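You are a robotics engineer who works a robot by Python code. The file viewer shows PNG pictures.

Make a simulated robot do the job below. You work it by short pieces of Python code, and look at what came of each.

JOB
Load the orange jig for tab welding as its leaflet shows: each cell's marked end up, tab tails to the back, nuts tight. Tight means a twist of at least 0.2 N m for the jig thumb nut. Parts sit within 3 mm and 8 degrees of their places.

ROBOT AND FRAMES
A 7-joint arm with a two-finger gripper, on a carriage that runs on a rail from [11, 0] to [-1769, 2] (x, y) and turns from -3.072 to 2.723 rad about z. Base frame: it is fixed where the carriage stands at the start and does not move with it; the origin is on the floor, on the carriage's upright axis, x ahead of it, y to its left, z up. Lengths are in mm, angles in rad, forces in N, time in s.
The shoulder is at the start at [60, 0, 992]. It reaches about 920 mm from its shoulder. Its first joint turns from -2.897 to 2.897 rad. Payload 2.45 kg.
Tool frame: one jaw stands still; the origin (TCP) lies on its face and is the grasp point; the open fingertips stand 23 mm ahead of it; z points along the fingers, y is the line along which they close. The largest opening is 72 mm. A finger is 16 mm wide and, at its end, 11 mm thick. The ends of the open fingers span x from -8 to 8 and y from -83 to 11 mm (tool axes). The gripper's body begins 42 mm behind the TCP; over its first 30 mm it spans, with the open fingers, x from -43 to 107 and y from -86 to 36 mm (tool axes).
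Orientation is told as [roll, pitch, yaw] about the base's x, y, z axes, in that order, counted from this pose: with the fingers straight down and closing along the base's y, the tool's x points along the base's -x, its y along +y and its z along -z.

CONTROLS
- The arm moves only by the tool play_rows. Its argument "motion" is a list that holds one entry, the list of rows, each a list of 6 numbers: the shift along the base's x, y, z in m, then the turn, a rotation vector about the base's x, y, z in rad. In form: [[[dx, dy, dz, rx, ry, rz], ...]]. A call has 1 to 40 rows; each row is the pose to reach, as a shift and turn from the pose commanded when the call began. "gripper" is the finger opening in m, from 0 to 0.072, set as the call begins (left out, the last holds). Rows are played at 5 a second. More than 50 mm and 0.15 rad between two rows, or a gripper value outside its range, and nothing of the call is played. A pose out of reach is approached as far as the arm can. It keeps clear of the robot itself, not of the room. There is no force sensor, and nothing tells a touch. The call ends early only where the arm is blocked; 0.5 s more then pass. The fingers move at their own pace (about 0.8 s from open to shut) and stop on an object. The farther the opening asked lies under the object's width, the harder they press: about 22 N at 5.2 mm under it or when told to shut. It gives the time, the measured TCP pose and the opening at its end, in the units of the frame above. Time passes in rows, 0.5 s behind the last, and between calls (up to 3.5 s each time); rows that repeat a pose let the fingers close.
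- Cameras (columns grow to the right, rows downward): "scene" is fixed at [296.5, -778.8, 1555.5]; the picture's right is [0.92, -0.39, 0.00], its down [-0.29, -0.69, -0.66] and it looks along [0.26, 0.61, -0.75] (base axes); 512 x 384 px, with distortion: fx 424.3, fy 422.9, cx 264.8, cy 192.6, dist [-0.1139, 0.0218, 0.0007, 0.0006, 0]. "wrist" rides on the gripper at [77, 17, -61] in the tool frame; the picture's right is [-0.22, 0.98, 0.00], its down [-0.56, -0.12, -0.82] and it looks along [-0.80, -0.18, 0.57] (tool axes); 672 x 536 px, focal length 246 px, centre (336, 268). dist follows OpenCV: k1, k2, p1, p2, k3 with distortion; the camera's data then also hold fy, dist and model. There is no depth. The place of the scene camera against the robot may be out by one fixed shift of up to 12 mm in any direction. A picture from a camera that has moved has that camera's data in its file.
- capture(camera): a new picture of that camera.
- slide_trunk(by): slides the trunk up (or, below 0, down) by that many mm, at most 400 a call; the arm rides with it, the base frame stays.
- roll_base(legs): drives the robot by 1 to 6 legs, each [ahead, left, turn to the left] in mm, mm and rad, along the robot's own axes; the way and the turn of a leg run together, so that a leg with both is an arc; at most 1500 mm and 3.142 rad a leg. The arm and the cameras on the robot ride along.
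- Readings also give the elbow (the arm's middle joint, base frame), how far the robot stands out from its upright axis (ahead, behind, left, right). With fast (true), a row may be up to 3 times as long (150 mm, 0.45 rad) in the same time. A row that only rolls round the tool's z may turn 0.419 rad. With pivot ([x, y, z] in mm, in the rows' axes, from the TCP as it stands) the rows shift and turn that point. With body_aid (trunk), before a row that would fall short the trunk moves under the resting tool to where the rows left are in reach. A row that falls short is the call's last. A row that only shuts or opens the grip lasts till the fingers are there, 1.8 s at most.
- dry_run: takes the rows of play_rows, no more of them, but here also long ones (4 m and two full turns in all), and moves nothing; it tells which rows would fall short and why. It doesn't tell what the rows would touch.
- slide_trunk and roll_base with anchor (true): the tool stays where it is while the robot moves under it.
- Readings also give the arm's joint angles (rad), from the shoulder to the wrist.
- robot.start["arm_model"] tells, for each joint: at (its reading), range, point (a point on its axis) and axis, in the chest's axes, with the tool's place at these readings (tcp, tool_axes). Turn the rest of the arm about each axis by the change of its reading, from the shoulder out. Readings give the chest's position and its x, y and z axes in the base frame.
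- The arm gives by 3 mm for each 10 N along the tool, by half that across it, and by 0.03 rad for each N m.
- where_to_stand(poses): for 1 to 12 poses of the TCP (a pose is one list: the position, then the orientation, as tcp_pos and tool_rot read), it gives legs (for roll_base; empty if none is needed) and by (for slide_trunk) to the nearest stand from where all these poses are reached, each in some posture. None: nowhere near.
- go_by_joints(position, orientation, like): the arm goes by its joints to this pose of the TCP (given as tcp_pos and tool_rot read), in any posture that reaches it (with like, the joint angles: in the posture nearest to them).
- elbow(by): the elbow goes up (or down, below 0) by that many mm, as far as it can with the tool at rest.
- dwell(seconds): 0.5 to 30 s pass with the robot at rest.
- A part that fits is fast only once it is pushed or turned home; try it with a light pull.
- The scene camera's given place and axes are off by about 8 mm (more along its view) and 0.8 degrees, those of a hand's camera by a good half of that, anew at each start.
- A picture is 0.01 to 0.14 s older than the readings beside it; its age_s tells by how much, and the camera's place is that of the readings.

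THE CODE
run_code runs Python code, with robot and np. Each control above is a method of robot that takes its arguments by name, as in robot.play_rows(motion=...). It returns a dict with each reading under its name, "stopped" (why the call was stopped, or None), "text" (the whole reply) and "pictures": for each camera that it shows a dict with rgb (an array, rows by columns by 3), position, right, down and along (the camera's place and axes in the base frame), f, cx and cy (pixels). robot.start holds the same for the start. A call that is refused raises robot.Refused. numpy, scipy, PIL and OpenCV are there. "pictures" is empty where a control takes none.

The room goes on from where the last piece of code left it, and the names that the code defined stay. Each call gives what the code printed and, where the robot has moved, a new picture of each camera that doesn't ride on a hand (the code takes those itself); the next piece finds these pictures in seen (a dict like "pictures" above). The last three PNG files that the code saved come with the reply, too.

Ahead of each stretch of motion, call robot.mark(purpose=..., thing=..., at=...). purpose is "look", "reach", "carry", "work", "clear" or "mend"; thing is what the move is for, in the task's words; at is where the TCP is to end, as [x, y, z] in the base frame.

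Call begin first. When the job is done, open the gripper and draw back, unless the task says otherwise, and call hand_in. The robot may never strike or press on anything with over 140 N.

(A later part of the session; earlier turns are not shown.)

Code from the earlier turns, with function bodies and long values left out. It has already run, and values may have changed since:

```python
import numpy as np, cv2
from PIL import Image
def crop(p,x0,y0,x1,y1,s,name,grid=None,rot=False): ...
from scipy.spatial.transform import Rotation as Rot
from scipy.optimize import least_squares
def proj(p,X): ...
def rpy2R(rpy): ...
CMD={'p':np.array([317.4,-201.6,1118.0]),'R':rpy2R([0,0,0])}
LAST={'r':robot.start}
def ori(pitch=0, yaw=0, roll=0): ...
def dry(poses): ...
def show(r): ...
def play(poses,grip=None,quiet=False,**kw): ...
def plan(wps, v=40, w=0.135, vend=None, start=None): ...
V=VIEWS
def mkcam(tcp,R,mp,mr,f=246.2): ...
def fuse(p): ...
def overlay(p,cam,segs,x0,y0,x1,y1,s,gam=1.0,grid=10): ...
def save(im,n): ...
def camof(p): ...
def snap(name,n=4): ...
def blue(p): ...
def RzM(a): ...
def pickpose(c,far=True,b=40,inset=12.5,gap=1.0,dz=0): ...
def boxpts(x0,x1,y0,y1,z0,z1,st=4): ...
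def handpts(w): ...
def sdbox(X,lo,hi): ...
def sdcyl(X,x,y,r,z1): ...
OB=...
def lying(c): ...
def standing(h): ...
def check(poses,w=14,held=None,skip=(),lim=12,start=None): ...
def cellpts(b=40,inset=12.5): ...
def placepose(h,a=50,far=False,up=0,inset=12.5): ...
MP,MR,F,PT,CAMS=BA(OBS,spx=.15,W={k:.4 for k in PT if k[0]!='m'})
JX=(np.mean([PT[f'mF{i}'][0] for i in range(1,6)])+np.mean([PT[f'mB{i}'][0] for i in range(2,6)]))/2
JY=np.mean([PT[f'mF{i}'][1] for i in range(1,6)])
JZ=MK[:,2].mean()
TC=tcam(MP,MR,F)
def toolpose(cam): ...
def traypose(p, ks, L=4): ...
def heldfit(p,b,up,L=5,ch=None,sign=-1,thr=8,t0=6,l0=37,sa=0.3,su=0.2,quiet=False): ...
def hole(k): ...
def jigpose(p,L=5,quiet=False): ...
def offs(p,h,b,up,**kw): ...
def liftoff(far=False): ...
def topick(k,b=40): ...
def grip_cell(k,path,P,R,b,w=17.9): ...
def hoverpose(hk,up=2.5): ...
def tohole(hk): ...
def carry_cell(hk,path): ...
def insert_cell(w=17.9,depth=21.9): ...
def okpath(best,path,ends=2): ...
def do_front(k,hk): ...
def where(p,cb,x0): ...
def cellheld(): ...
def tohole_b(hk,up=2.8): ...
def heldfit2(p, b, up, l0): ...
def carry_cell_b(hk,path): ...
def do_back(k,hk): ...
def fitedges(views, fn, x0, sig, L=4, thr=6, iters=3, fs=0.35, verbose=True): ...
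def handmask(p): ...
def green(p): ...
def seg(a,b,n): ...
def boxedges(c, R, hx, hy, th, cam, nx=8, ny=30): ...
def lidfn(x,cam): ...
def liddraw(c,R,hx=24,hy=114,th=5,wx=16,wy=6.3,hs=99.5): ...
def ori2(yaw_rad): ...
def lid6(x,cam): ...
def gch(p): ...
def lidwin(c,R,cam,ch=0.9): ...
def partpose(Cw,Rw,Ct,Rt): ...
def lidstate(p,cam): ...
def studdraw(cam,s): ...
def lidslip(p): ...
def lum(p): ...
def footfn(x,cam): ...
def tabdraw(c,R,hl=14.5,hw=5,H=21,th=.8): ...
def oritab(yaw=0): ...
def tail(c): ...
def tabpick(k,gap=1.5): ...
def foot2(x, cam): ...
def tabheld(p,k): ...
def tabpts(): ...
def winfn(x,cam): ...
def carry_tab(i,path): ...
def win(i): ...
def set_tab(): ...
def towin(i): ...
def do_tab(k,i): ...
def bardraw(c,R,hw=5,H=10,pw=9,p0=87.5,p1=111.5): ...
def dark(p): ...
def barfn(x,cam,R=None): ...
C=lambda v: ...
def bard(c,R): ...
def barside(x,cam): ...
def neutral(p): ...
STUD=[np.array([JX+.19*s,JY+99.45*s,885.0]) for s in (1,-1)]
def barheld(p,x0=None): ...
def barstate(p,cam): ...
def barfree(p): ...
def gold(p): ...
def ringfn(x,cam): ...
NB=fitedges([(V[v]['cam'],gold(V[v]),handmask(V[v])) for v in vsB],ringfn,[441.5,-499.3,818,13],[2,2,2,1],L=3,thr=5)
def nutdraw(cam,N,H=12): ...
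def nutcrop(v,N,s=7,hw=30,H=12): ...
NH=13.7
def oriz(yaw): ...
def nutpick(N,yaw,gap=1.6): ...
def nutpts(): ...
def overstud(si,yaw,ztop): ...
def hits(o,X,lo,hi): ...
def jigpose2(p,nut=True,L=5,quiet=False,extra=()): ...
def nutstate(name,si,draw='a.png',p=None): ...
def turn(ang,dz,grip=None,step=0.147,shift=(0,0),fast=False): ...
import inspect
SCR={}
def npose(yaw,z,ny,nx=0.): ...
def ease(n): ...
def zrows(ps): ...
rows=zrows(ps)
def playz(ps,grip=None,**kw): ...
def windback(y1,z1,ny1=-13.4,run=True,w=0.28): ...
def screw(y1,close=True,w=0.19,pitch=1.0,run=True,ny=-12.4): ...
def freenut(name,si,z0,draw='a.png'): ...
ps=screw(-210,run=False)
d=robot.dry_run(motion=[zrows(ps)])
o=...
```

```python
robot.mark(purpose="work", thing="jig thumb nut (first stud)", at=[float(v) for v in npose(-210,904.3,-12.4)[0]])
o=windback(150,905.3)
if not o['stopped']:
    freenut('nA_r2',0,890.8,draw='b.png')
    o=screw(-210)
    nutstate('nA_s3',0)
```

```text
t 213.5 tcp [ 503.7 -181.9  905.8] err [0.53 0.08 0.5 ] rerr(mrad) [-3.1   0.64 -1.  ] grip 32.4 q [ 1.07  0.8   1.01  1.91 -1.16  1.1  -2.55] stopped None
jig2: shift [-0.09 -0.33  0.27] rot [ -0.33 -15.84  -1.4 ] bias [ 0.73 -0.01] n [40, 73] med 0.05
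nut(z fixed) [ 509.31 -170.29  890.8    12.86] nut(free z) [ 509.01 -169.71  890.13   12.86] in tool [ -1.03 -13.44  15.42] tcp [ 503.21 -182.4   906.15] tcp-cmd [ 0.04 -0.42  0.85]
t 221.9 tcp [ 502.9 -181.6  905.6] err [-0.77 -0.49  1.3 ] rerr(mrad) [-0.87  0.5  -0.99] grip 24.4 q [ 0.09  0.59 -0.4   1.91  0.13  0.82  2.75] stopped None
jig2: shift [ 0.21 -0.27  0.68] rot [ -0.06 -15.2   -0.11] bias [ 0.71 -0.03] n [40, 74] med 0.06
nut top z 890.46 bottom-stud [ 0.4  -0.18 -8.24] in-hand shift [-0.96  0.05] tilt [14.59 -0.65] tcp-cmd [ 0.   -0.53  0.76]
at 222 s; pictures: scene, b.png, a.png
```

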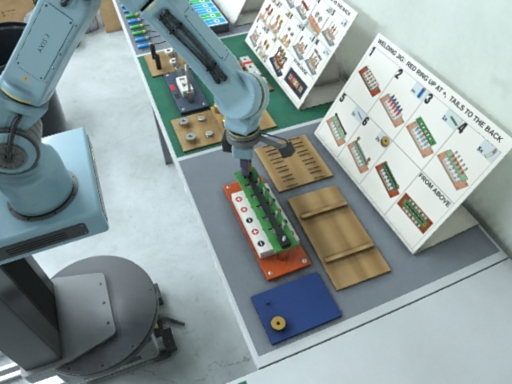

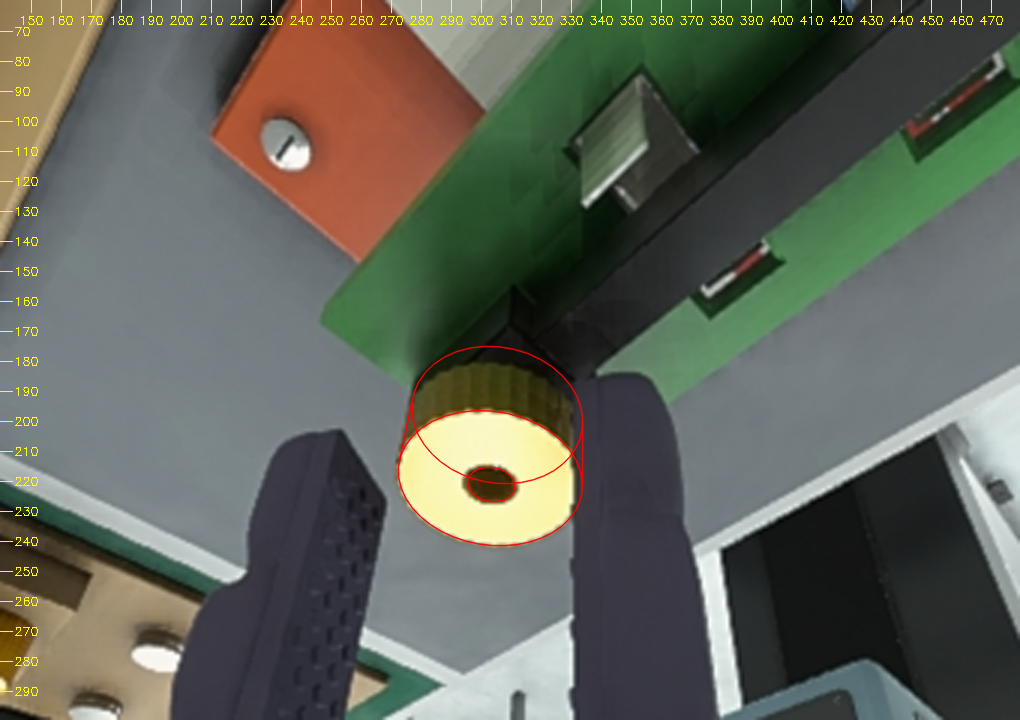

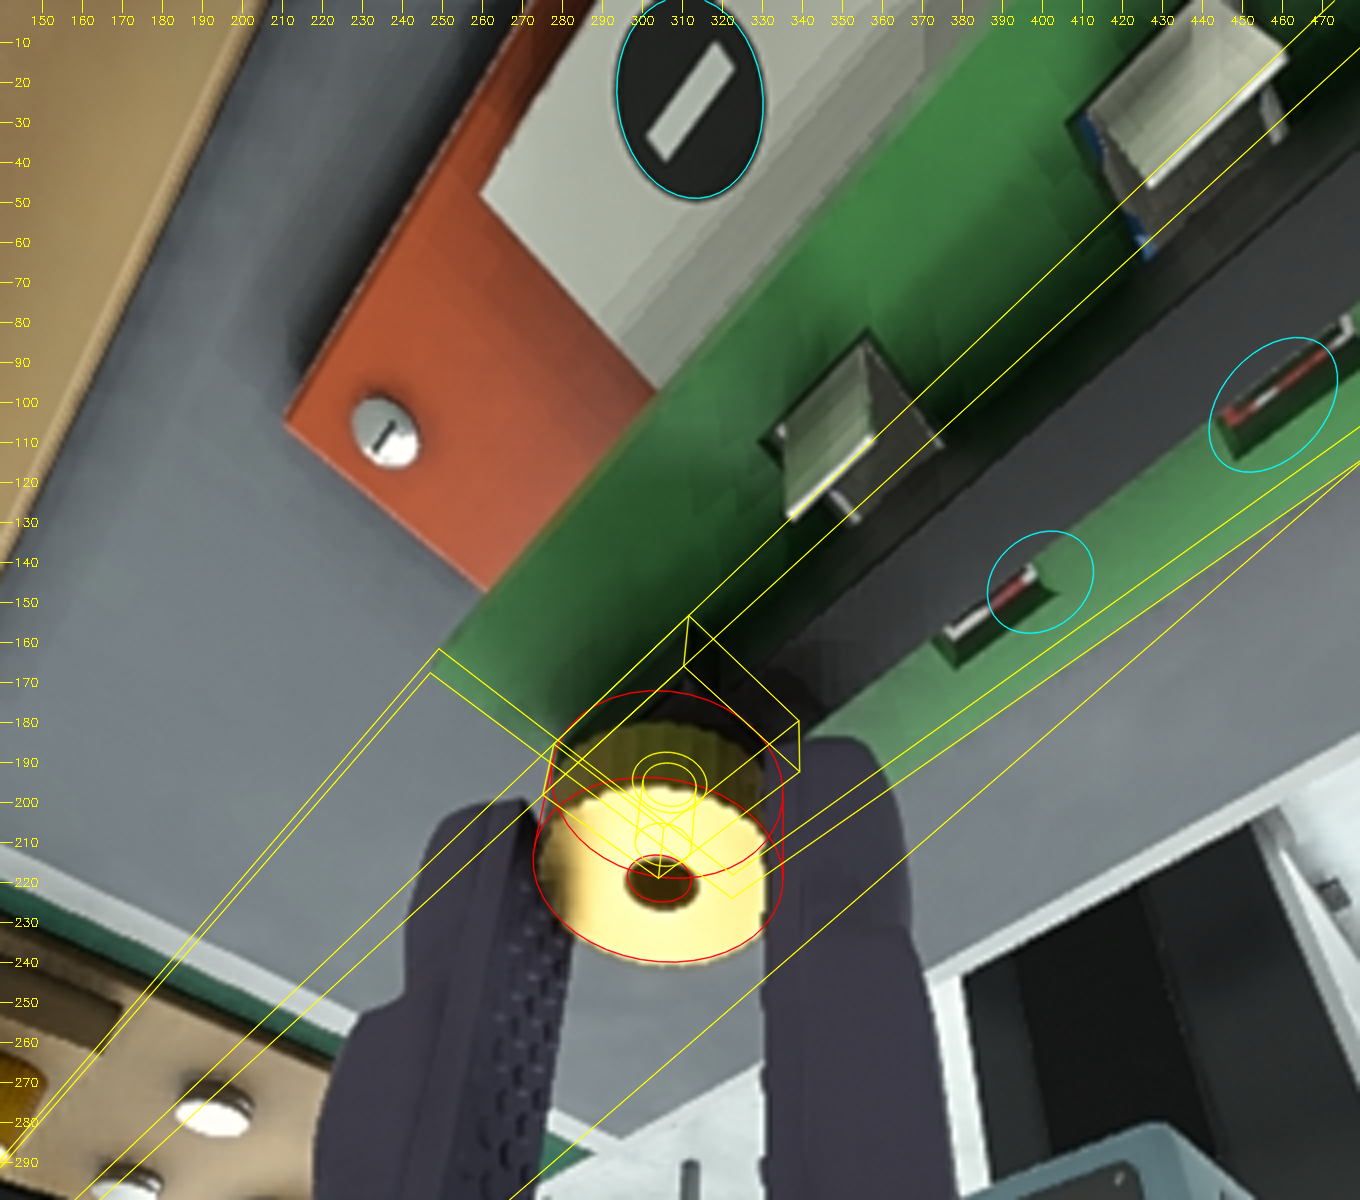

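```python
def lag(o):
    R=oriz(SCR['yaw']);yaw=o['tool_rot'][2]
    return ((yaw-np.radians(SCR['yaw'])+np.pi)%(2*np.pi)-np.pi)*1e3
def nutz(name,xy,z0):
    p=V[name] if name in V else snap(name)
    cam=p.get('cam') or jigpose2(p);p['cam']=cam
    o=fitedges([(cam,gold(p),handmask(p))],ringfn,np.r_[xy,z0,12.86],[0,0,2,0],L=6,thr=5,verbose=False)
    return o[2]
XY1=np.array([509.32,-170.35])
for n,z in [('nA_s1b',892),('nA_r1',892),('nA_s2',891),('nA_r2',891),('nA_s3',890)]: print(n,nutz(n,XY1,z))
robot.mark(purpose="work", thing="jig thumb nut (first stud)", at=[float(v) for v in npose(-210,903.6,-12.4)[0]])
o=windback(150,904.6)
if not o['stopped']:
    print('free',nutz('nA_r3',XY1,889.8))
    for i,y in enumerate([-30,-210]):
        o=screw(y,close=(i==0));print('lag',lag(o))
        if lag(o)>8 or o['stopped']: break
    nutstate('nA_s4',0)
    if SCR['yaw']==-210: print(nutz('nA_s4',XY1,889))
```

```text
nA_s1b 891.8353536388836
nA_r1 891.8261643827433
nA_s2 890.8048376564702
nA_r2 890.8272564930797
nA_s3 889.7874815269316
t 228.2 tcp [ 501.3 -182.9  905.5] err [-1.87 -0.92  0.9 ] rerr(mrad) [-1.   -1.73  5.01] grip 32.4 q [ 1.07  0.8   1.01  1.92 -1.15  1.09 -2.55] stopped None
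jig2: shift [-0.26 -0.53  0.86] rot [ -0.36 -14.7   -1.08] bias [ 0.72 -0.01] n [39, 72] med 0.06
free 889.8433062339484
t 233.4 tcp [ 513.9 -160.2  905.3] err [-2.17 -0.56  1.2 ] rerr(mrad) [ 4.96  0.59 -2.41] grip 24.3 q [ 0.63  0.6   0.4   1.9  -0.56  0.83  0.27] stopped None
lag -2.4012244017010964
t 237.7 tcp [ 502.5 -180.3  903.7] err [-1.17  0.81  0.1 ] rerr(mrad) [ 1.23 -1.87 -0.99] grip 23.8 q [ 0.07  0.6  -0.43  1.91  0.15  0.83  2.73] stopped None
lag -0.9938779914939744
jig2: shift [ 0.13 -0.14  0.6 ] rot [ -0.13 -14.63  -0.46] bias [ 0.72 -0.03] n [39, 74] med 0.06
nut top z 889.30 bottom-stud [ 0.28  0.1  -9.4 ] in-hand shift [-0.87  0.09] tilt [15.34  0.56] tcp-cmd [-0.14 -0.28  0.29]
888.839225937934
at 238 s; pictures: scene, a.png
```

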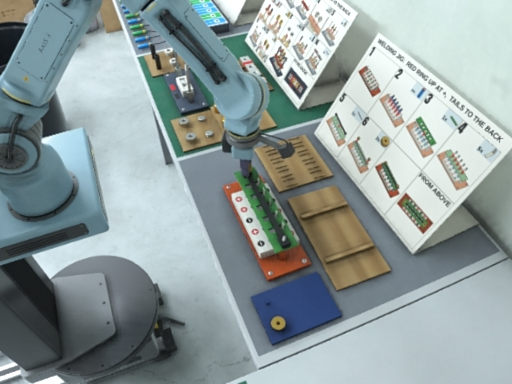

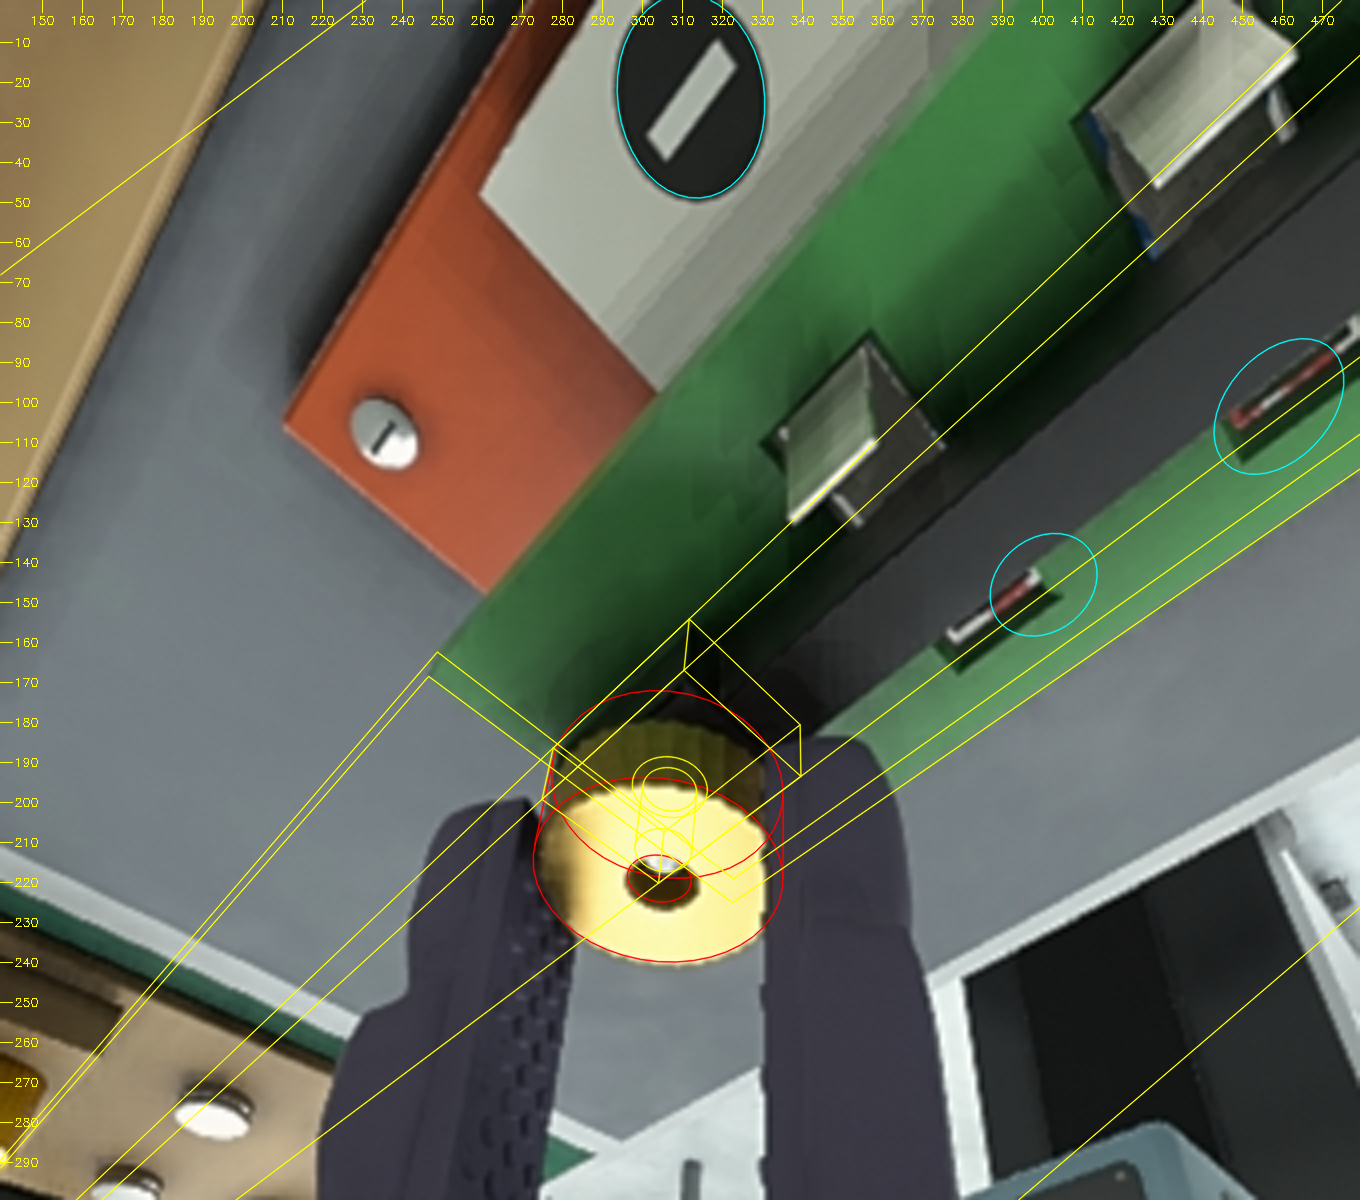

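```python
def vislag(name):
    p=snap(name);cam=jigpose2(p);p['cam']=cam;t,R=toolpose(cam)
    return 1e3*Rot.from_matrix(R@CMD['R'].T).as_rotvec()[2]
for n in ['nA_r1','nA_s2','nA_r2','nA_s3','nA_r3','nA_s4']:
    t,R=toolpose(V[n]['cam']);print(n,1e3*Rot.from_matrix(R@V[n]['cmd'][1].T).as_rotvec())
robot.mark(purpose="work", thing="jig thumb nut (first stud)", at=[float(v) for v in npose(-120,903.5,-12.4)[0]])
o=windback(150,904.1)
if not o['stopped']:
    print('free',nutz('nA_r4',XY1,888.8))
    for i,y in enumerate([60,-30,-120,-210]):
        o=screw(y,close=(i==0),w=0.147);print('lag',lag(o))
        if lag(o)>7 or o['stopped']: break
    print(SCR['yaw'],'vis lag',vislag('nA_s5'))
    nutstate('nA_s5',0,p=V['nA_s5'])
    if SCR['yaw']==-210: print(nutz('nA_s5',XY1,888))
```

```text
nA_r1 [ -3.42 -17.28  -1.19]
nA_s2 [  0.38 -16.96  -2.24]
nA_r2 [ -2.09 -15.36  -2.9 ]
nA_s3 [ -0.64 -14.59  -0.98]
nA_r3 [ -1.05 -15.06   1.57]
nA_s4 [  0.56 -15.34  -0.99]
t 243.9 tcp [ 503.3 -181.7  902.6] err [ 0.13  0.28 -1.5 ] rerr(mrad) [-2.73 -0.73  2.  ] grip 33.3 q [ 1.07  0.81  1.01  1.91 -1.17  1.1  -2.54] stopped None
jig2: shift [-0.15 -1.07  0.55] rot [ -0.16 -14.52  -1.39] bias [ 0.74 -0.03] n [46, 75] med 0.06
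free 888.8220715568822
t 247.7 tcp [ 498.6 -164.1  904.4] err [-0.53  0.08  0.55] rerr(mrad) [ 2.23 -0.13  7.8 ] grip 24.5 q [ 0.91  0.67  0.76  1.95 -0.89  0.92 -1.07] stopped None
lag 7.8024488034023065
jig2: shift [-0.01 -0.04 -0.56] rot [ -0.08 -11.12   0.26] bias [ 0.53 -0.04] n [37, 35] med 0.08
60 vis lag 4.464786581787601
jig2: shift [-0.01 -0.04 -0.56] rot [ -0.08 -11.12   0.26] bias [ 0.53 -0.04] n [37, 35] med 0.08
nut top z 889.18 bottom-stud [-0.53  0.07 -9.52] in-hand shift [0.28 0.27] tilt [10.49  1.49] tcp-cmd [-0.08 -0.19 -0.08]
at 248 s; pictures: scene, a.png
```

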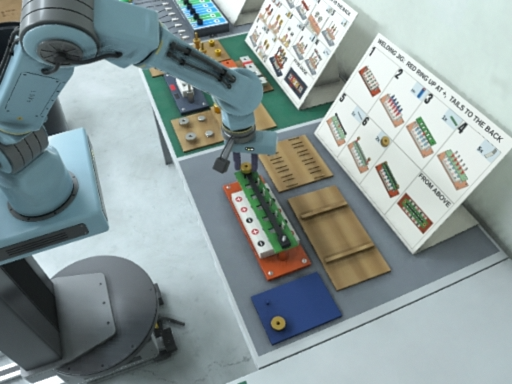

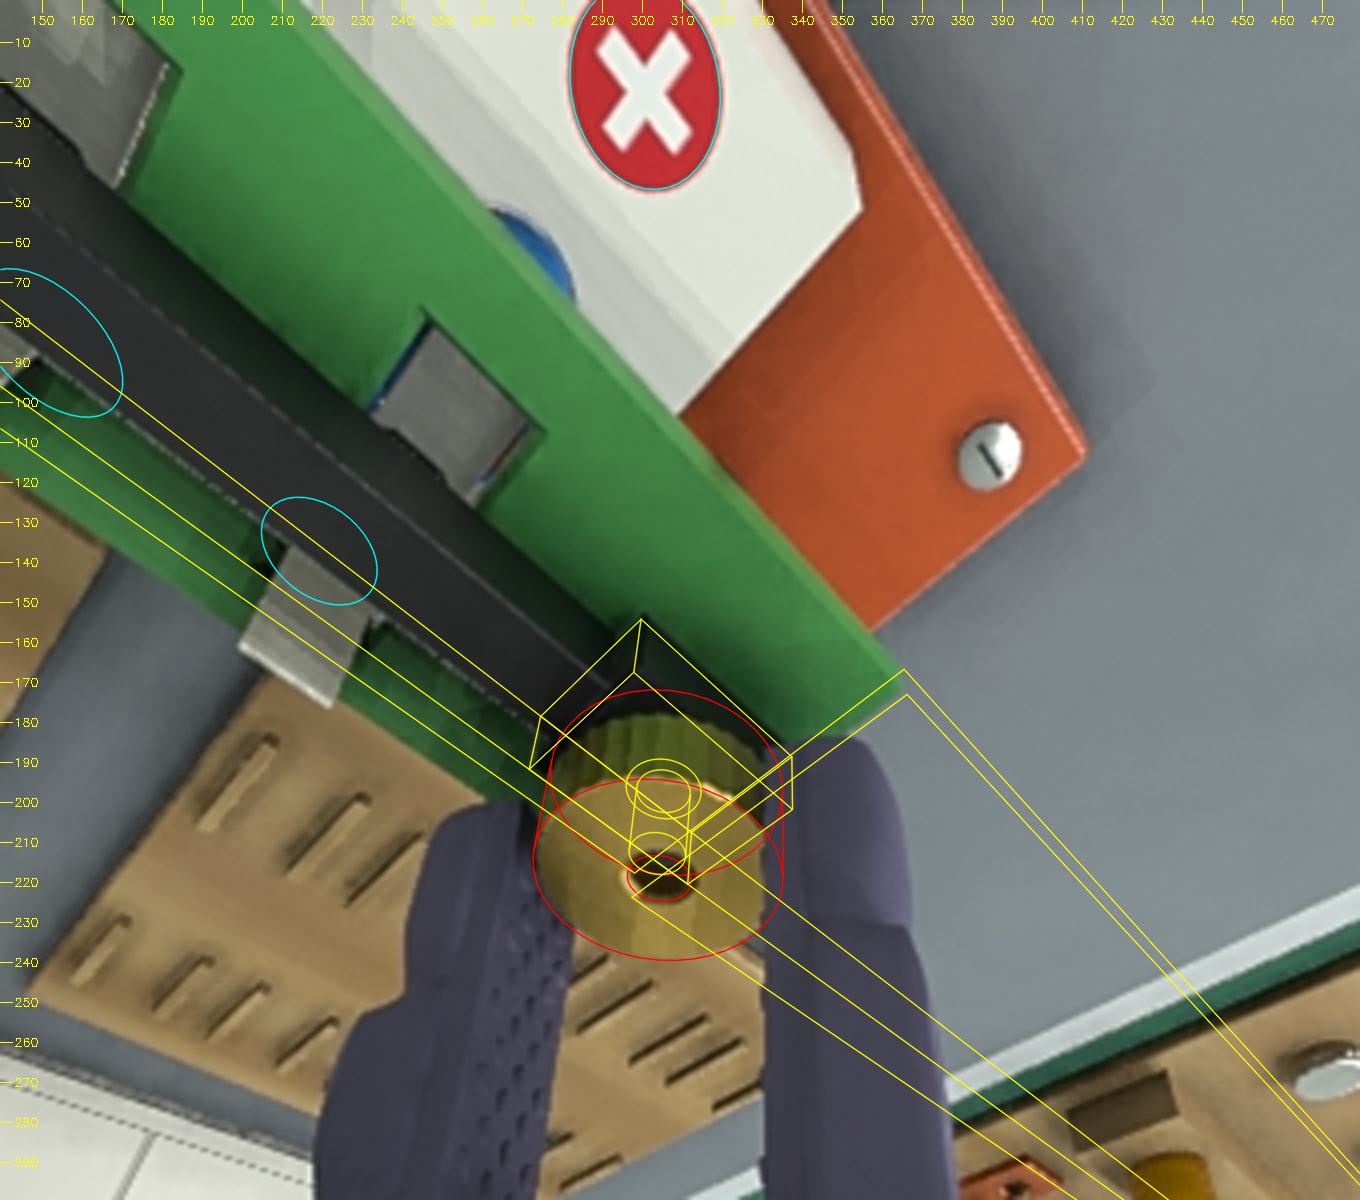

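```python
o=screw(30,close=False,w=0.147);print('lag',lag(o))
print('vis',vislag('nA_s6'))
def side(names,box=(262,165,345,250),k=7,fn='a.png'):
    ims=[np.array(Image.fromarray(V[n]['rgb'][box[1]:box[3],box[0]:box[2]]).resize(((box[2]-box[0])*k,(box[3]-box[1])*k),Image.BICUBIC)) for n in names]
    Image.fromarray(np.hstack(ims)).save(fn)
side(['nA_s5','nA_s6'])
```

```text
t 249.1 tcp [ 503.3 -159.5  904.8] err [-0.37  0.14  1.03] rerr(mrad) [ 3.24 -1.59  6.4 ] grip 23.7 q [ 0.83  0.64  0.67  1.94 -0.8   0.88 -0.6 ] stopped None
lag 6.4012244017011
jig2: shift [ 0.81 -0.27  0.05] rot [-0.49 -0.33 -0.13] bias [ 0.55 -1.03] n [77, 53] med 0.12
vis 4.344395688111566
at 249 s; pictures: scene, a.png
```

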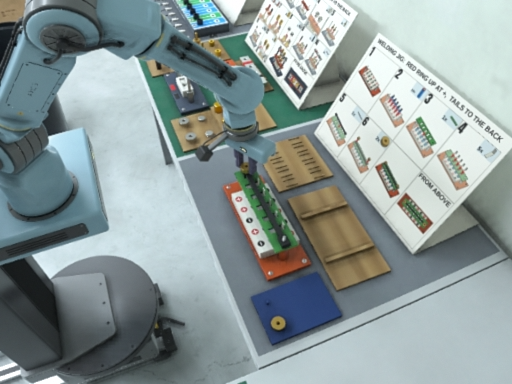

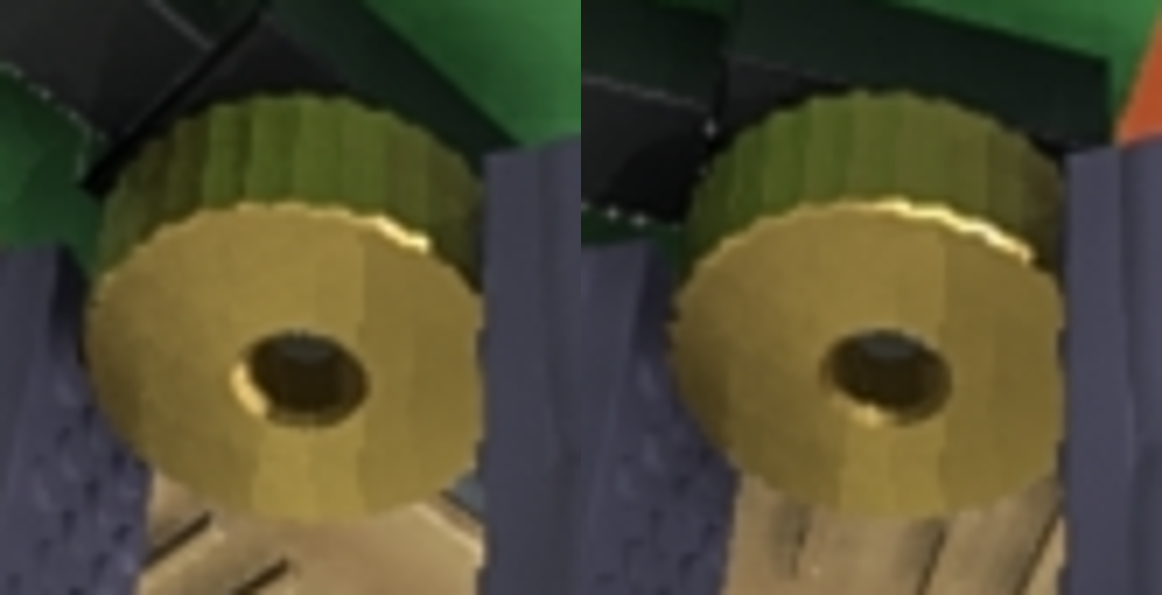

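```python
from scipy.ndimage import map_coordinates
def knurl(name,nrep=1):
    p=V[name];im=p['rgb'].astype(float)
    o=fitedges([(TC,gold(p),handmask(p))],ringfn,np.r_[0,-12.4,15.2,12.86],[1,1,0,0],L=5,thr=4,verbose=False)
    th=np.radians(np.arange(-35,85,0.25));zs=np.arange(-3,12,0.05)
    X=np.array([[o[0]+12.86*np.cos(a),o[1]+12.86*np.sin(a),o[2]+z] for z in zs for a in th])
    u=proj(TC,X)
    U=np.stack([map_coordinates(im[...,c],[u[:,1],u[:,0]],order=3) for c in range(3)],-1).reshape(len(zs),len(th),3)
    return o,th,zs,U
ims=[]
for n in ['nA_s4','nA_r4','nA_s5','nA_s6']:
    o,th,zs,U=knurl(n);ims.append(np.clip(U*1.6,0,255).astype(np.uint8))
    pr=U[(zs>2)&(zs<8)].mean((0,2));pr=np.log(pr);from scipy.ndimage import gaussian_filter1d as gf
    pr=pr-gf(pr,30);m=(th>np.radians(-25))&(th<np.radians(70))
    sp=[np.sum(pr[m]*np.exp(-1j*k*th[m]))/m.sum() for k in range(16,50)]
    k=int(np.argmax(np.abs(sp)));print(n,o,'N',16+k,'amp',abs(sp[k]),'phase',np.degrees(np.angle(sp[k])),[ (N,round(abs(sp[N-16]),3),round(np.degrees(np.angle(sp[N-16])))) for N in (24,28,30,32,36)])
Image.fromarray(np.vstack(ims)).resize((960,1200)).save('a.png')
```

```text
nA_s4 [ -0.74 -12.46  15.2   12.86] N 31 amp 0.02529989476406522 phase 145.19265954878665 [(24, np.float64(0.009), 29), (28, np.float64(0.021), -132), (30, np.float64(0.024), 172), (32, np.float64(0.025), 118), (36, np.float64(0.008), -37)]
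nA_r4 [ -1.46 -14.05  15.2   12.86] N 29 amp 0.028471346635774695 phase -169.05076512796725 [(24, np.float64(0.012), 81), (28, np.float64(0.026), -136), (30, np.float64(0.028), 165), (32, np.float64(0.023), 134), (36, np.float64(0.014), 14)]
nA_s5 [  0.42 -12.26  15.2   12.86] N 28 amp 0.044874097272711064 phase 126.09080224914501 [(24, np.float64(0.015), 22), (28, np.float64(0.045), 126), (30, np.float64(0.03), 119), (32, np.float64(0.035), 153), (36, np.float64(0.015), 166)]
nA_s6 [  0.58 -11.95  15.2   12.86] N 29 amp 0.022424539826607987 phase 2.1589816174332395 [(24, np.float64(0.001), 63), (28, np.float64(0.019), 12), (30, np.float64(0.021), -11), (32, np.float64(0.006), 20), (36, np.float64(0.011), 3)]
at 249 s; pictures: a.png
```

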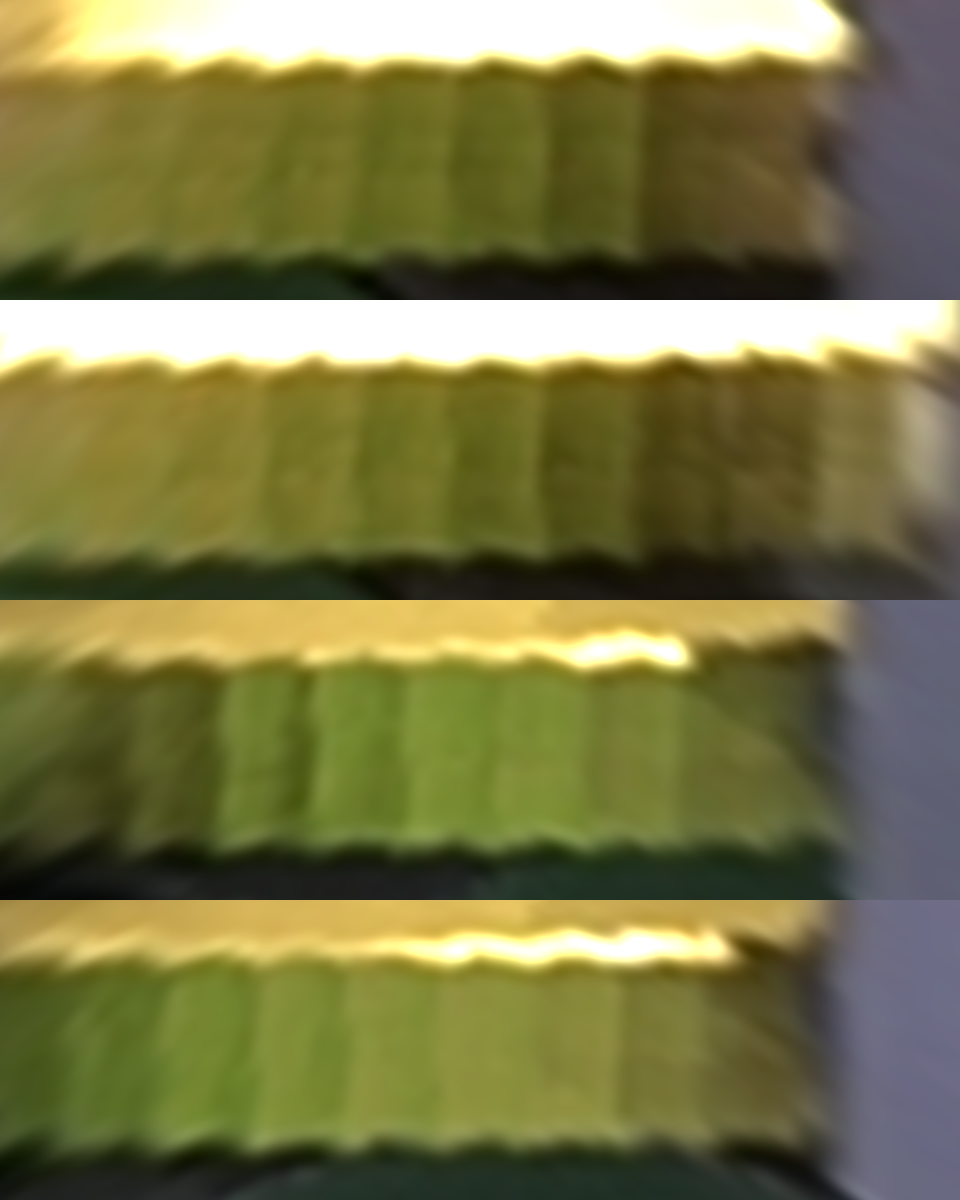

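```python
r=robot.capture(camera='wrist');print(r['text'][:600])
print('vis',vislag('nA_s6b'))
def relrot(n1,n2):
    a=cv2.cvtColor(V[n1]['rgb'],cv2.COLOR_RGB2GRAY);b=cv2.cvtColor(V[n2]['rgb'],cv2.COLOR_RGB2GRAY)
    m=(~(handmask(V[n1])>0)).astype(np.uint8)*255;m=cv2.erode(m,np.ones((21,21),np.uint8))
    pts=cv2.goodFeaturesToTrack(a,400,0.01,6,mask=m)
    q,st,er=cv2.calcOpticalFlowPyrLK(a,b,pts,None,winSize=(17,17),maxLevel=2)
    ok=st[:,0]>0;return pts[ok,0],q[ok,0]
P,Q=relrot('nA_s6','nA_s6b');print(len(P),np.median(Q-P,0),np.percentile(np.linalg.norm(Q-P,axis=1),[25,50,75]))
for n in ['nA_s5','nA_s6','nA_s6b']: print(n,{k:v for k,v in V[n].items() if k in('t','age_s','tool_rot')},list(V[n].keys()))
```

```text
taken
jig2: shift [ 0.81 -0.27  0.04] rot [-0.52 -0.33 -0.11] bias [ 0.55 -1.03] n [77, 53] med 0.11
vis 4.366629881381844
400 [-0.    0.01] [0.04 0.08 0.13]
nA_s5 {'age_s': 0.022} ['position', 'right', 'down', 'along', 'f', 'cx', 'cy', 'age_s', 'rgb', 'sd', 'tcp', 'R', 'grip', 'cmd', 'q', 'read', 'cam']
nA_s6 {'age_s': 0.02} ['position', 'right', 'down', 'along', 'f', 'cx', 'cy', 'age_s', 'rgb', 'sd', 'tcp', 'R', 'grip', 'cmd', 'q', 'read', 'cam']
nA_s6b {'age_s': 0.02} ['position', 'right', 'down', 'along', 'f', 'cx', 'cy', 'age_s', 'rgb', 'sd', 'tcp', 'R', 'grip', 'cmd', 'q', 'read', 'cam']
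at 249 s; pictures: none, as the robot has not moved
```

```python
robot.mark(purpose="clear", thing="jig thumb nut (first stud)", at=[float(v) for v in CMD['p']])
o=playz([(CMD['p'].copy(),CMD['R'])],grip=32.5);print('lag',lag(o))
print('vis',vislag('nA_o1'))
def diffpose(n1,n2,dbg=None):
    # small hand motion between two wrist pictures, from tracked points laid on the table/jig model
    P,Q=relrot(n1,n2);cam=V[n1]['cam'];t,R=toolpose(cam)
    m=np.zeros(V[n1]['rgb'].shape[:2],np.uint8)
    for nm in (n1,n2): m|=(handmask(V[nm])>0).astype(np.uint8)
    cv2.rectangle(m,(195,165),(385,536),1,-1)
    ok=m[P[:,1].astype(int),P[:,0].astype(int)]==0;P,Q=P[ok],Q[ok]
    D=(P[:,0:1]-cam['cx'])/cam['f']*cam['right']+(P[:,1:2]-cam['cy'])/cam['f']*cam['down']+cam['along'];o=cam['position']
    X=[];keep=[]
    for d in D:
        x=None
        if d[2]<-0.02:
            for z,hx,hy in [(874.6,8,113),(865,24,114),(JZ,42,75),(806,48,118),(801,1e4,1e4)]:
                y=o+d*(z-o[2])/d[2]
                if abs(y[0]-JX)<hx and abs(y[1]-JY)<hy: x=y;break
        if x is None: x=o+d/np.linalg.norm(d)*900
        elif np.linalg.norm(x-o)>900: x=o+d/np.linalg.norm(d)*900
        X.append(x)
    X=np.array(X)
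    def f(y): return (proj(mkcam(t+y[:3],Rot.from_rotvec(y[3:]).as_matrix()@R,MP,MR,F),X)-Q).ravel()
    s=least_squares(f,np.zeros(6),loss='cauchy',f_scale=.15,x_scale=[1,1,1,.01,.01,.01])
    dt=R.T@s.x[:3];dr=R.T@s.x[3:]
    Fo=-dt/np.array([.15,.15,.3]);M=-dr/0.03   # load that was on the hand, tool axes
    Tn=M[2]+np.cross(-np.array([0,-0.0124,0]),Fo)[2]
    print('n',len(X),'med',np.median(np.abs(s.fun)).round(3),'shift(tool)',dt,'rot(tool, mrad)',dr*1e3,'F',Fo,'M',M,'torque about nut %.3f'%-Tn)
    if dbg:
        im=V[n1]['rgb'].copy()
        for a,b in zip(P,Q): cv2.line(im,tuple(a.astype(int)),tuple((a+(b-a)*10).astype(int)),(255,0,0),1);cv2.circle(im,tuple(a.astype(int)),1,(0,255,0),-1)
        Image.fromarray(im).resize((1344,1072)).save(dbg)
    return s.x
diffpose('nA_s6b','nA_o1','a.png')
```

```text
t 249.6 tcp [ 503.2 -159.3  904.8] err [-0.47  0.34  1.03] rerr(mrad) [ 5.1  -2.83 -1.59] grip 32.1 q [ 0.83  0.64  0.67  1.94 -0.8   0.88 -0.59] stopped None
lag -1.5987755982989071
jig2: shift [ 0.63 -0.02  0.38] rot [-0.27 -0.21 -2.66] bias [ 0.54 -0.94] n [85, 54] med 0.09
vis -4.220462948219336
n 380 med 0.053 shift(tool) [0.01 0.26 0.02] rot(tool, mrad) [-0.71  0.15  8.79] F [-0.09 -1.72 -0.06] M [ 0.02 -0.   -0.29] torque about nut 0.292
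at 250 s; pictures: scene, a.png
```

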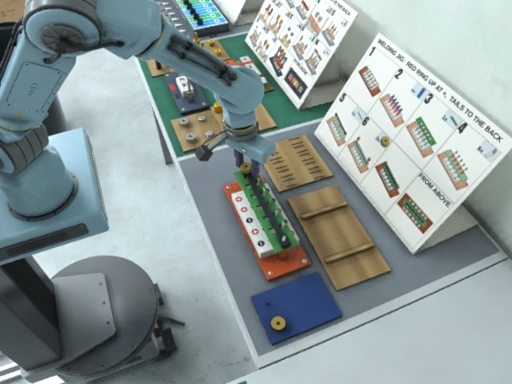

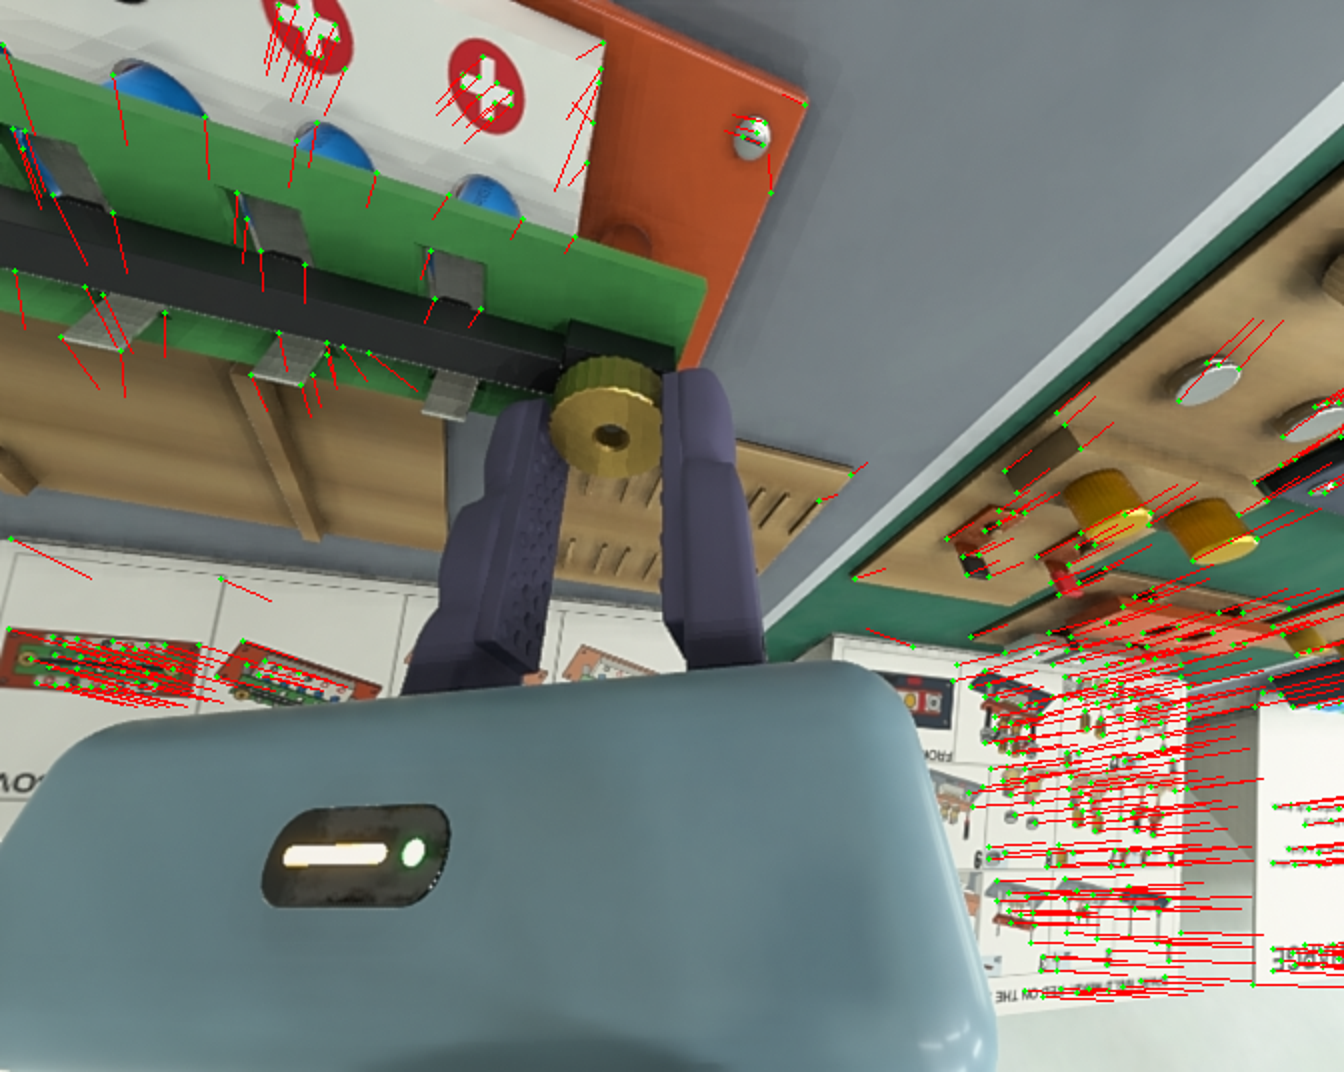

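```python
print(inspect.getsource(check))
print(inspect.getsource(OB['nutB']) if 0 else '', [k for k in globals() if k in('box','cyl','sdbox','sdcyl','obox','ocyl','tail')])
R0=CMD['R'];p0=CMD['p'].copy()
pg,Rg=nutpick(NB,75,gap=2.6);print(pg)
wps=[(p0+R0[:,1]*2+[0,0,5],R0),(p0+R0[:,1]*2.5+[0,-3,24],oriz(32)),(np.array([480,-330,940.]),oriz(52)),(np.r_[pg[:2]+[4,22],905],oriz(72)),(pg+[0,0,20],Rg)]
path=plan(wps,v=40);print(len(path));check(path,32.5);dry(path)
for y in (110,120,130,140):
    pp,RR=overstud(1,y,902.)
    ps=plan([(pg,Rg),(pg+[0,0,30],Rg),(pp+[0,0,15],RR),(pp,RR)],start=path[-1])
    rows=zrows(path[::3]+[path[-1]]+ps)
    print(y,len(rows),robot.dry_run(motion=[rows])['text'])
```

```text
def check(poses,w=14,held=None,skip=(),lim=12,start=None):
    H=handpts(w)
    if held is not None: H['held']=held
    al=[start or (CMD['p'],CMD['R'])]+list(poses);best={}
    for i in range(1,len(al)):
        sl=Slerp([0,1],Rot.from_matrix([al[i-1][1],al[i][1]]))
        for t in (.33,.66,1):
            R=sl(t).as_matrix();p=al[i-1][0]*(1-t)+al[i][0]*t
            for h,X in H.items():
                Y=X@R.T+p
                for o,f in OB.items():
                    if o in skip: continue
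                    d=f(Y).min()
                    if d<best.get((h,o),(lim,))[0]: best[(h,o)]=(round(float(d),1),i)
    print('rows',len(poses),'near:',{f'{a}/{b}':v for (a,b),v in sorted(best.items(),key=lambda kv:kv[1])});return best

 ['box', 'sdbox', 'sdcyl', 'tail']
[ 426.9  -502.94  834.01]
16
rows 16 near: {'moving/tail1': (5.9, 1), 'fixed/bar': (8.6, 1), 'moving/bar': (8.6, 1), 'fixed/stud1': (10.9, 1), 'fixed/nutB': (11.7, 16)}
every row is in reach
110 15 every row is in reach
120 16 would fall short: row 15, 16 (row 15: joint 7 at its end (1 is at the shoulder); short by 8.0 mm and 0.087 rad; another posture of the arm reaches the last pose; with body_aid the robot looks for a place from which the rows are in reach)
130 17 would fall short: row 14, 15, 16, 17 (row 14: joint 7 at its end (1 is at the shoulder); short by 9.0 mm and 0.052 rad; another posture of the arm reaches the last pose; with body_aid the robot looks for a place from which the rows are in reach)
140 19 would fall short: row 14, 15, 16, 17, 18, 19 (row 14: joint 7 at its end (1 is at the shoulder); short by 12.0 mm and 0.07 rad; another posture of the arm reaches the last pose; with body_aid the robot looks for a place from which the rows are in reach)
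at 250 s; pictures: scene
```

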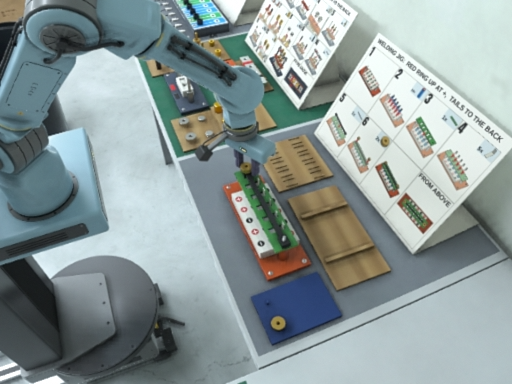

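```python
robot.mark(purpose="reach", thing="jig thumb nut (second, on the blue plate)", at=[float(v) for v in pg])
o=play(path,grip=32.5)
p=snap('nB_h');cam=camof(p);t,R=toolpose(cam)
o1=fitedges([(cam,gold(p),handmask(p))],ringfn,NB,[3,3,0,0],L=8,thr=5)
o2=fitedges([(cam,gold(p),handmask(p))],ringfn,o1,[3,3,3,0],L=4,thr=5)
print('tcp-cmd',t-CMD['p'],'in tool',R.T@(o1[:3]-t),R.T@(o2[:3]-t))
save(overlay(p,cam,nutdraw(cam,o1,NH),140,0,480,300,4),'a.png')
```

```text
t 253.3 tcp [ 425.2 -504.8  854.8] err [-1.7  -1.86  0.79] rerr(mrad) [  1.    -5.06 520.  ] grip 32.1 q [ 1.34  1.05  0.77  1.33 -1.11  1.25 -2.63] stopped None
fit [ 440.5737 -495.9505  819.6112   12.8654] n [42] med 0.14
fit [ 440.5806 -495.837   819.4695   12.8654] n [42] med 0.10
tcp-cmd [-0.59 -1.1  -0.02] in tool [ -1.26 -16.26  34.42] [ -1.36 -16.31  34.56]
at 253 s; pictures: scene, a.png
```

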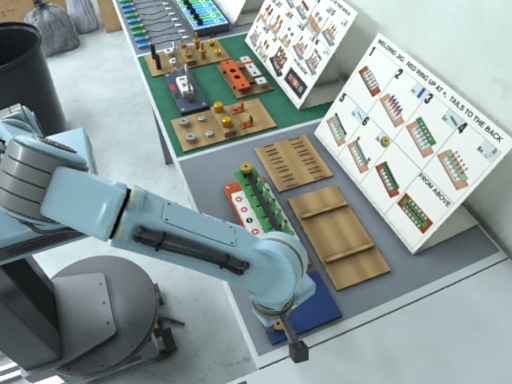

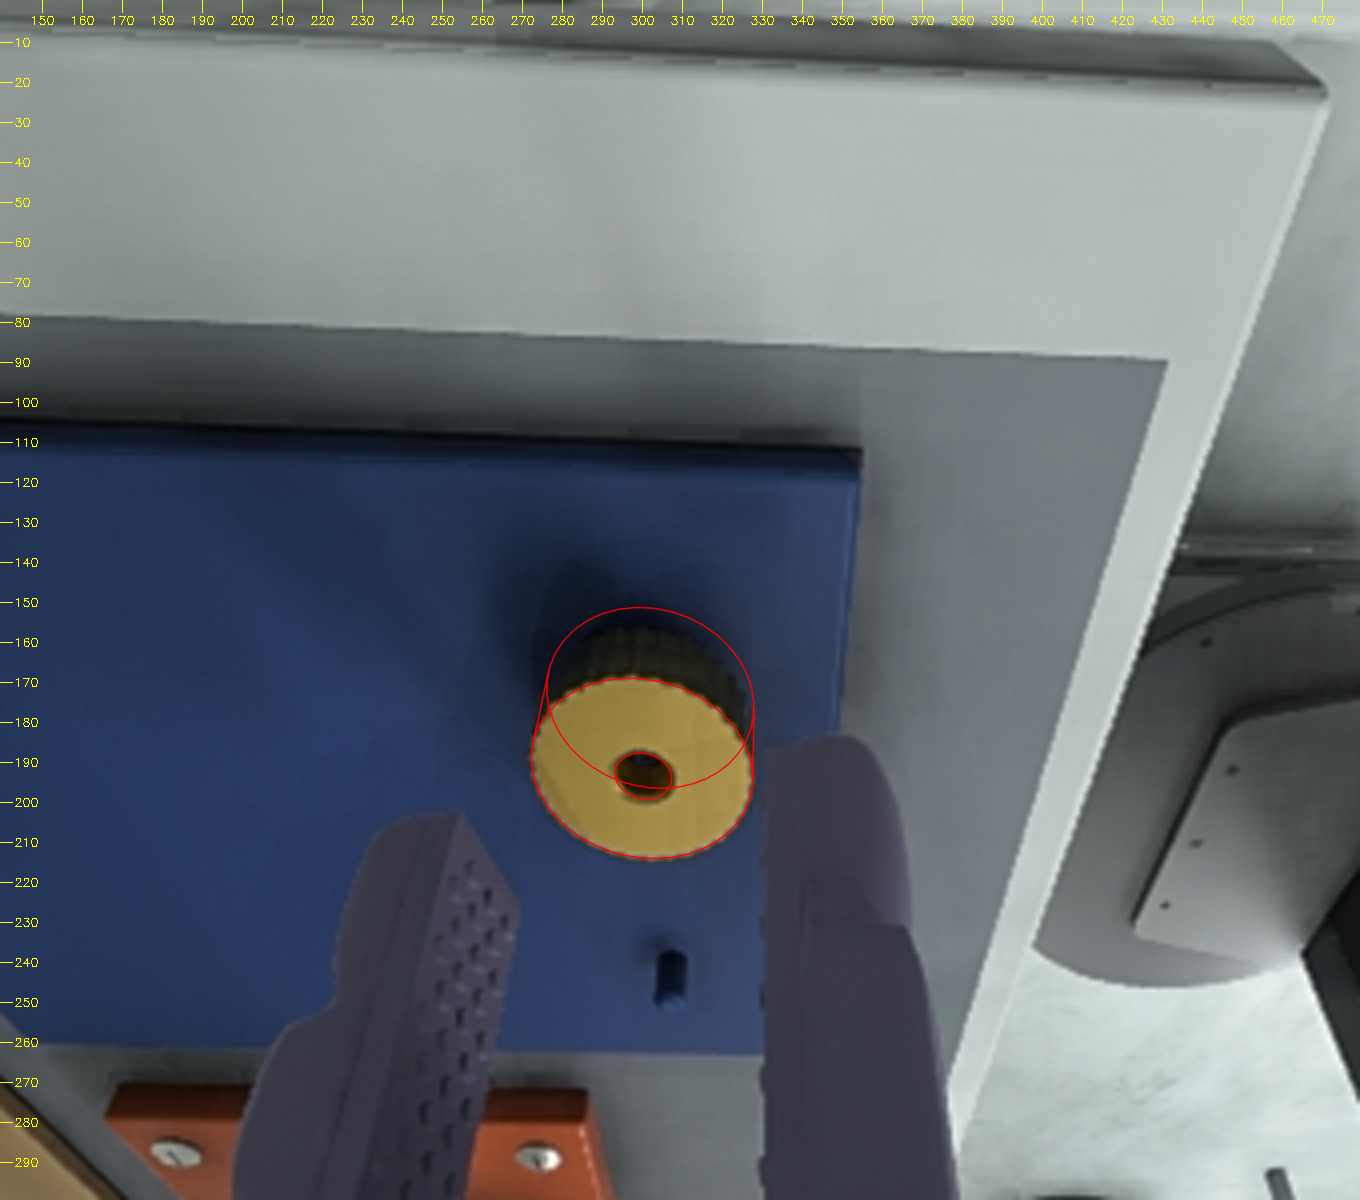

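```python
print(o['text'])
yw=lambda R:np.degrees(np.arctan2(-R[0,1],R[1,1]))
print('CMD',CMD['p'],yw(CMD['R']),'Rg',yw(Rg),'fused',yw(p['R']),'reading',yw(rpy2R(o['tool_rot'])))
print([round(yw(R),1) for _,R in path]);print([round(yw(R),1) for _,R in wps])
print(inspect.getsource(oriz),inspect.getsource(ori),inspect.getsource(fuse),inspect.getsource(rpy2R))
print([ (a,round(yw(oriz(a)),1)) for a in (0,30,32,52,60,72,75,90,105,110,120,150,-30,-210)])
print(p['read'] if 'read' in p else '')
```

```text
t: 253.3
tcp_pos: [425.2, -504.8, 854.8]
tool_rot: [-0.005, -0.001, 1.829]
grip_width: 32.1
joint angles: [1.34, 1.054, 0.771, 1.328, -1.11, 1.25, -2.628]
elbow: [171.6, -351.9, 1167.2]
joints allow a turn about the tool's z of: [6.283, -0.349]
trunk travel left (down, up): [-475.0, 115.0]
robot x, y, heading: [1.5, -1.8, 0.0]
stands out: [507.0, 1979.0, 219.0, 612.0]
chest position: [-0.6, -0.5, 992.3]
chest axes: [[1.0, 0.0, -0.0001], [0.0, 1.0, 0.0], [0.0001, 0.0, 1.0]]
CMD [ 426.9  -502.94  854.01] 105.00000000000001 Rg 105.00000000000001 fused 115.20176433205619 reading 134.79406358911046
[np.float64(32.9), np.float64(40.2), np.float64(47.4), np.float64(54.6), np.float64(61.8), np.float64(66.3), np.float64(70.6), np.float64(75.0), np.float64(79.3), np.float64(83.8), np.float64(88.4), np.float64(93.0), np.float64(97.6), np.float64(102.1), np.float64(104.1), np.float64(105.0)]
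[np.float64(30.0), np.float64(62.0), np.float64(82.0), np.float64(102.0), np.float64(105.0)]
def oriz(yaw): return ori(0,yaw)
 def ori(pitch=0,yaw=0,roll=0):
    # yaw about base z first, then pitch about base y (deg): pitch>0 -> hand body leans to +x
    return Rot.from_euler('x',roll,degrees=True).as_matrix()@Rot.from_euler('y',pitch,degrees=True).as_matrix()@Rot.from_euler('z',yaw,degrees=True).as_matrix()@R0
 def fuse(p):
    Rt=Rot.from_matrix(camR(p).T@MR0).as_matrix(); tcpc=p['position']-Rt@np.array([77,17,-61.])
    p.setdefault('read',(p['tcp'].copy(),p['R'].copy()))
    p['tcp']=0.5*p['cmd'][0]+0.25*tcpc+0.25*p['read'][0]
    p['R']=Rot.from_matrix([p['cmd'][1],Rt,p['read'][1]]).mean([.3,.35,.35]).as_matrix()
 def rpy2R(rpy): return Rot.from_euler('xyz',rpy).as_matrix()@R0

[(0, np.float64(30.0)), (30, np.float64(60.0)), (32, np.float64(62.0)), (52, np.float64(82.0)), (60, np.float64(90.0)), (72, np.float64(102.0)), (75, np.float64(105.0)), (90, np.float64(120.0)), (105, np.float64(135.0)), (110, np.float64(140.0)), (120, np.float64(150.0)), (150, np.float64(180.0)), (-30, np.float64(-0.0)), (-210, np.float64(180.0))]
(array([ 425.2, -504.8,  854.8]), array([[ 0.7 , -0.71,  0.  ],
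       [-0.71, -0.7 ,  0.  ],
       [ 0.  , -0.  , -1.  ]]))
at 253 s; pictures: none, as the robot has not moved
```

```python
R0=np.diag([-1.,1,-1]);show(LAST['r'])
print([ (a,round(yw(oriz(a)),1)) for a in (0,30,150)])
p=snap('nB_h');cam=camof(p);t,R=toolpose(cam)
o1=fitedges([(cam,gold(p),handmask(p))],ringfn,NB,[3,3,0,0],L=8,thr=5)
o2=fitedges([(cam,gold(p),handmask(p))],ringfn,o1,[3,3,3,0],L=4,thr=5)
print('tcp-cmd',t-CMD['p'],'in tool',R.T@(o1[:3]-t),R.T@(o2[:3]-t),NB)
```

```text
t 253.3 tcp [ 425.2 -504.8  854.8] err [-1.7  -1.86  0.79] rerr(mrad) [ 2.25 -4.57 -3.6 ] grip 32.1 q [ 1.34  1.05  0.77  1.33 -1.11  1.25 -2.63] stopped None
[(0, np.float64(-0.0)), (30, np.float64(30.0)), (150, np.float64(150.0))]
fit [ 441.7946 -498.6288  819.6112   12.8654] n [42] med 0.17
fit [ 441.8232 -498.5185  819.4743   12.8654] n [42] med 0.15
tcp-cmd [-0.59 -1.1  -0.02] in tool [ -1.26 -16.26  34.42] [ -1.36 -16.32  34.56] [ 441.87 -498.93  819.61   12.87]
at 253 s; pictures: none, as the robot has not moved
```

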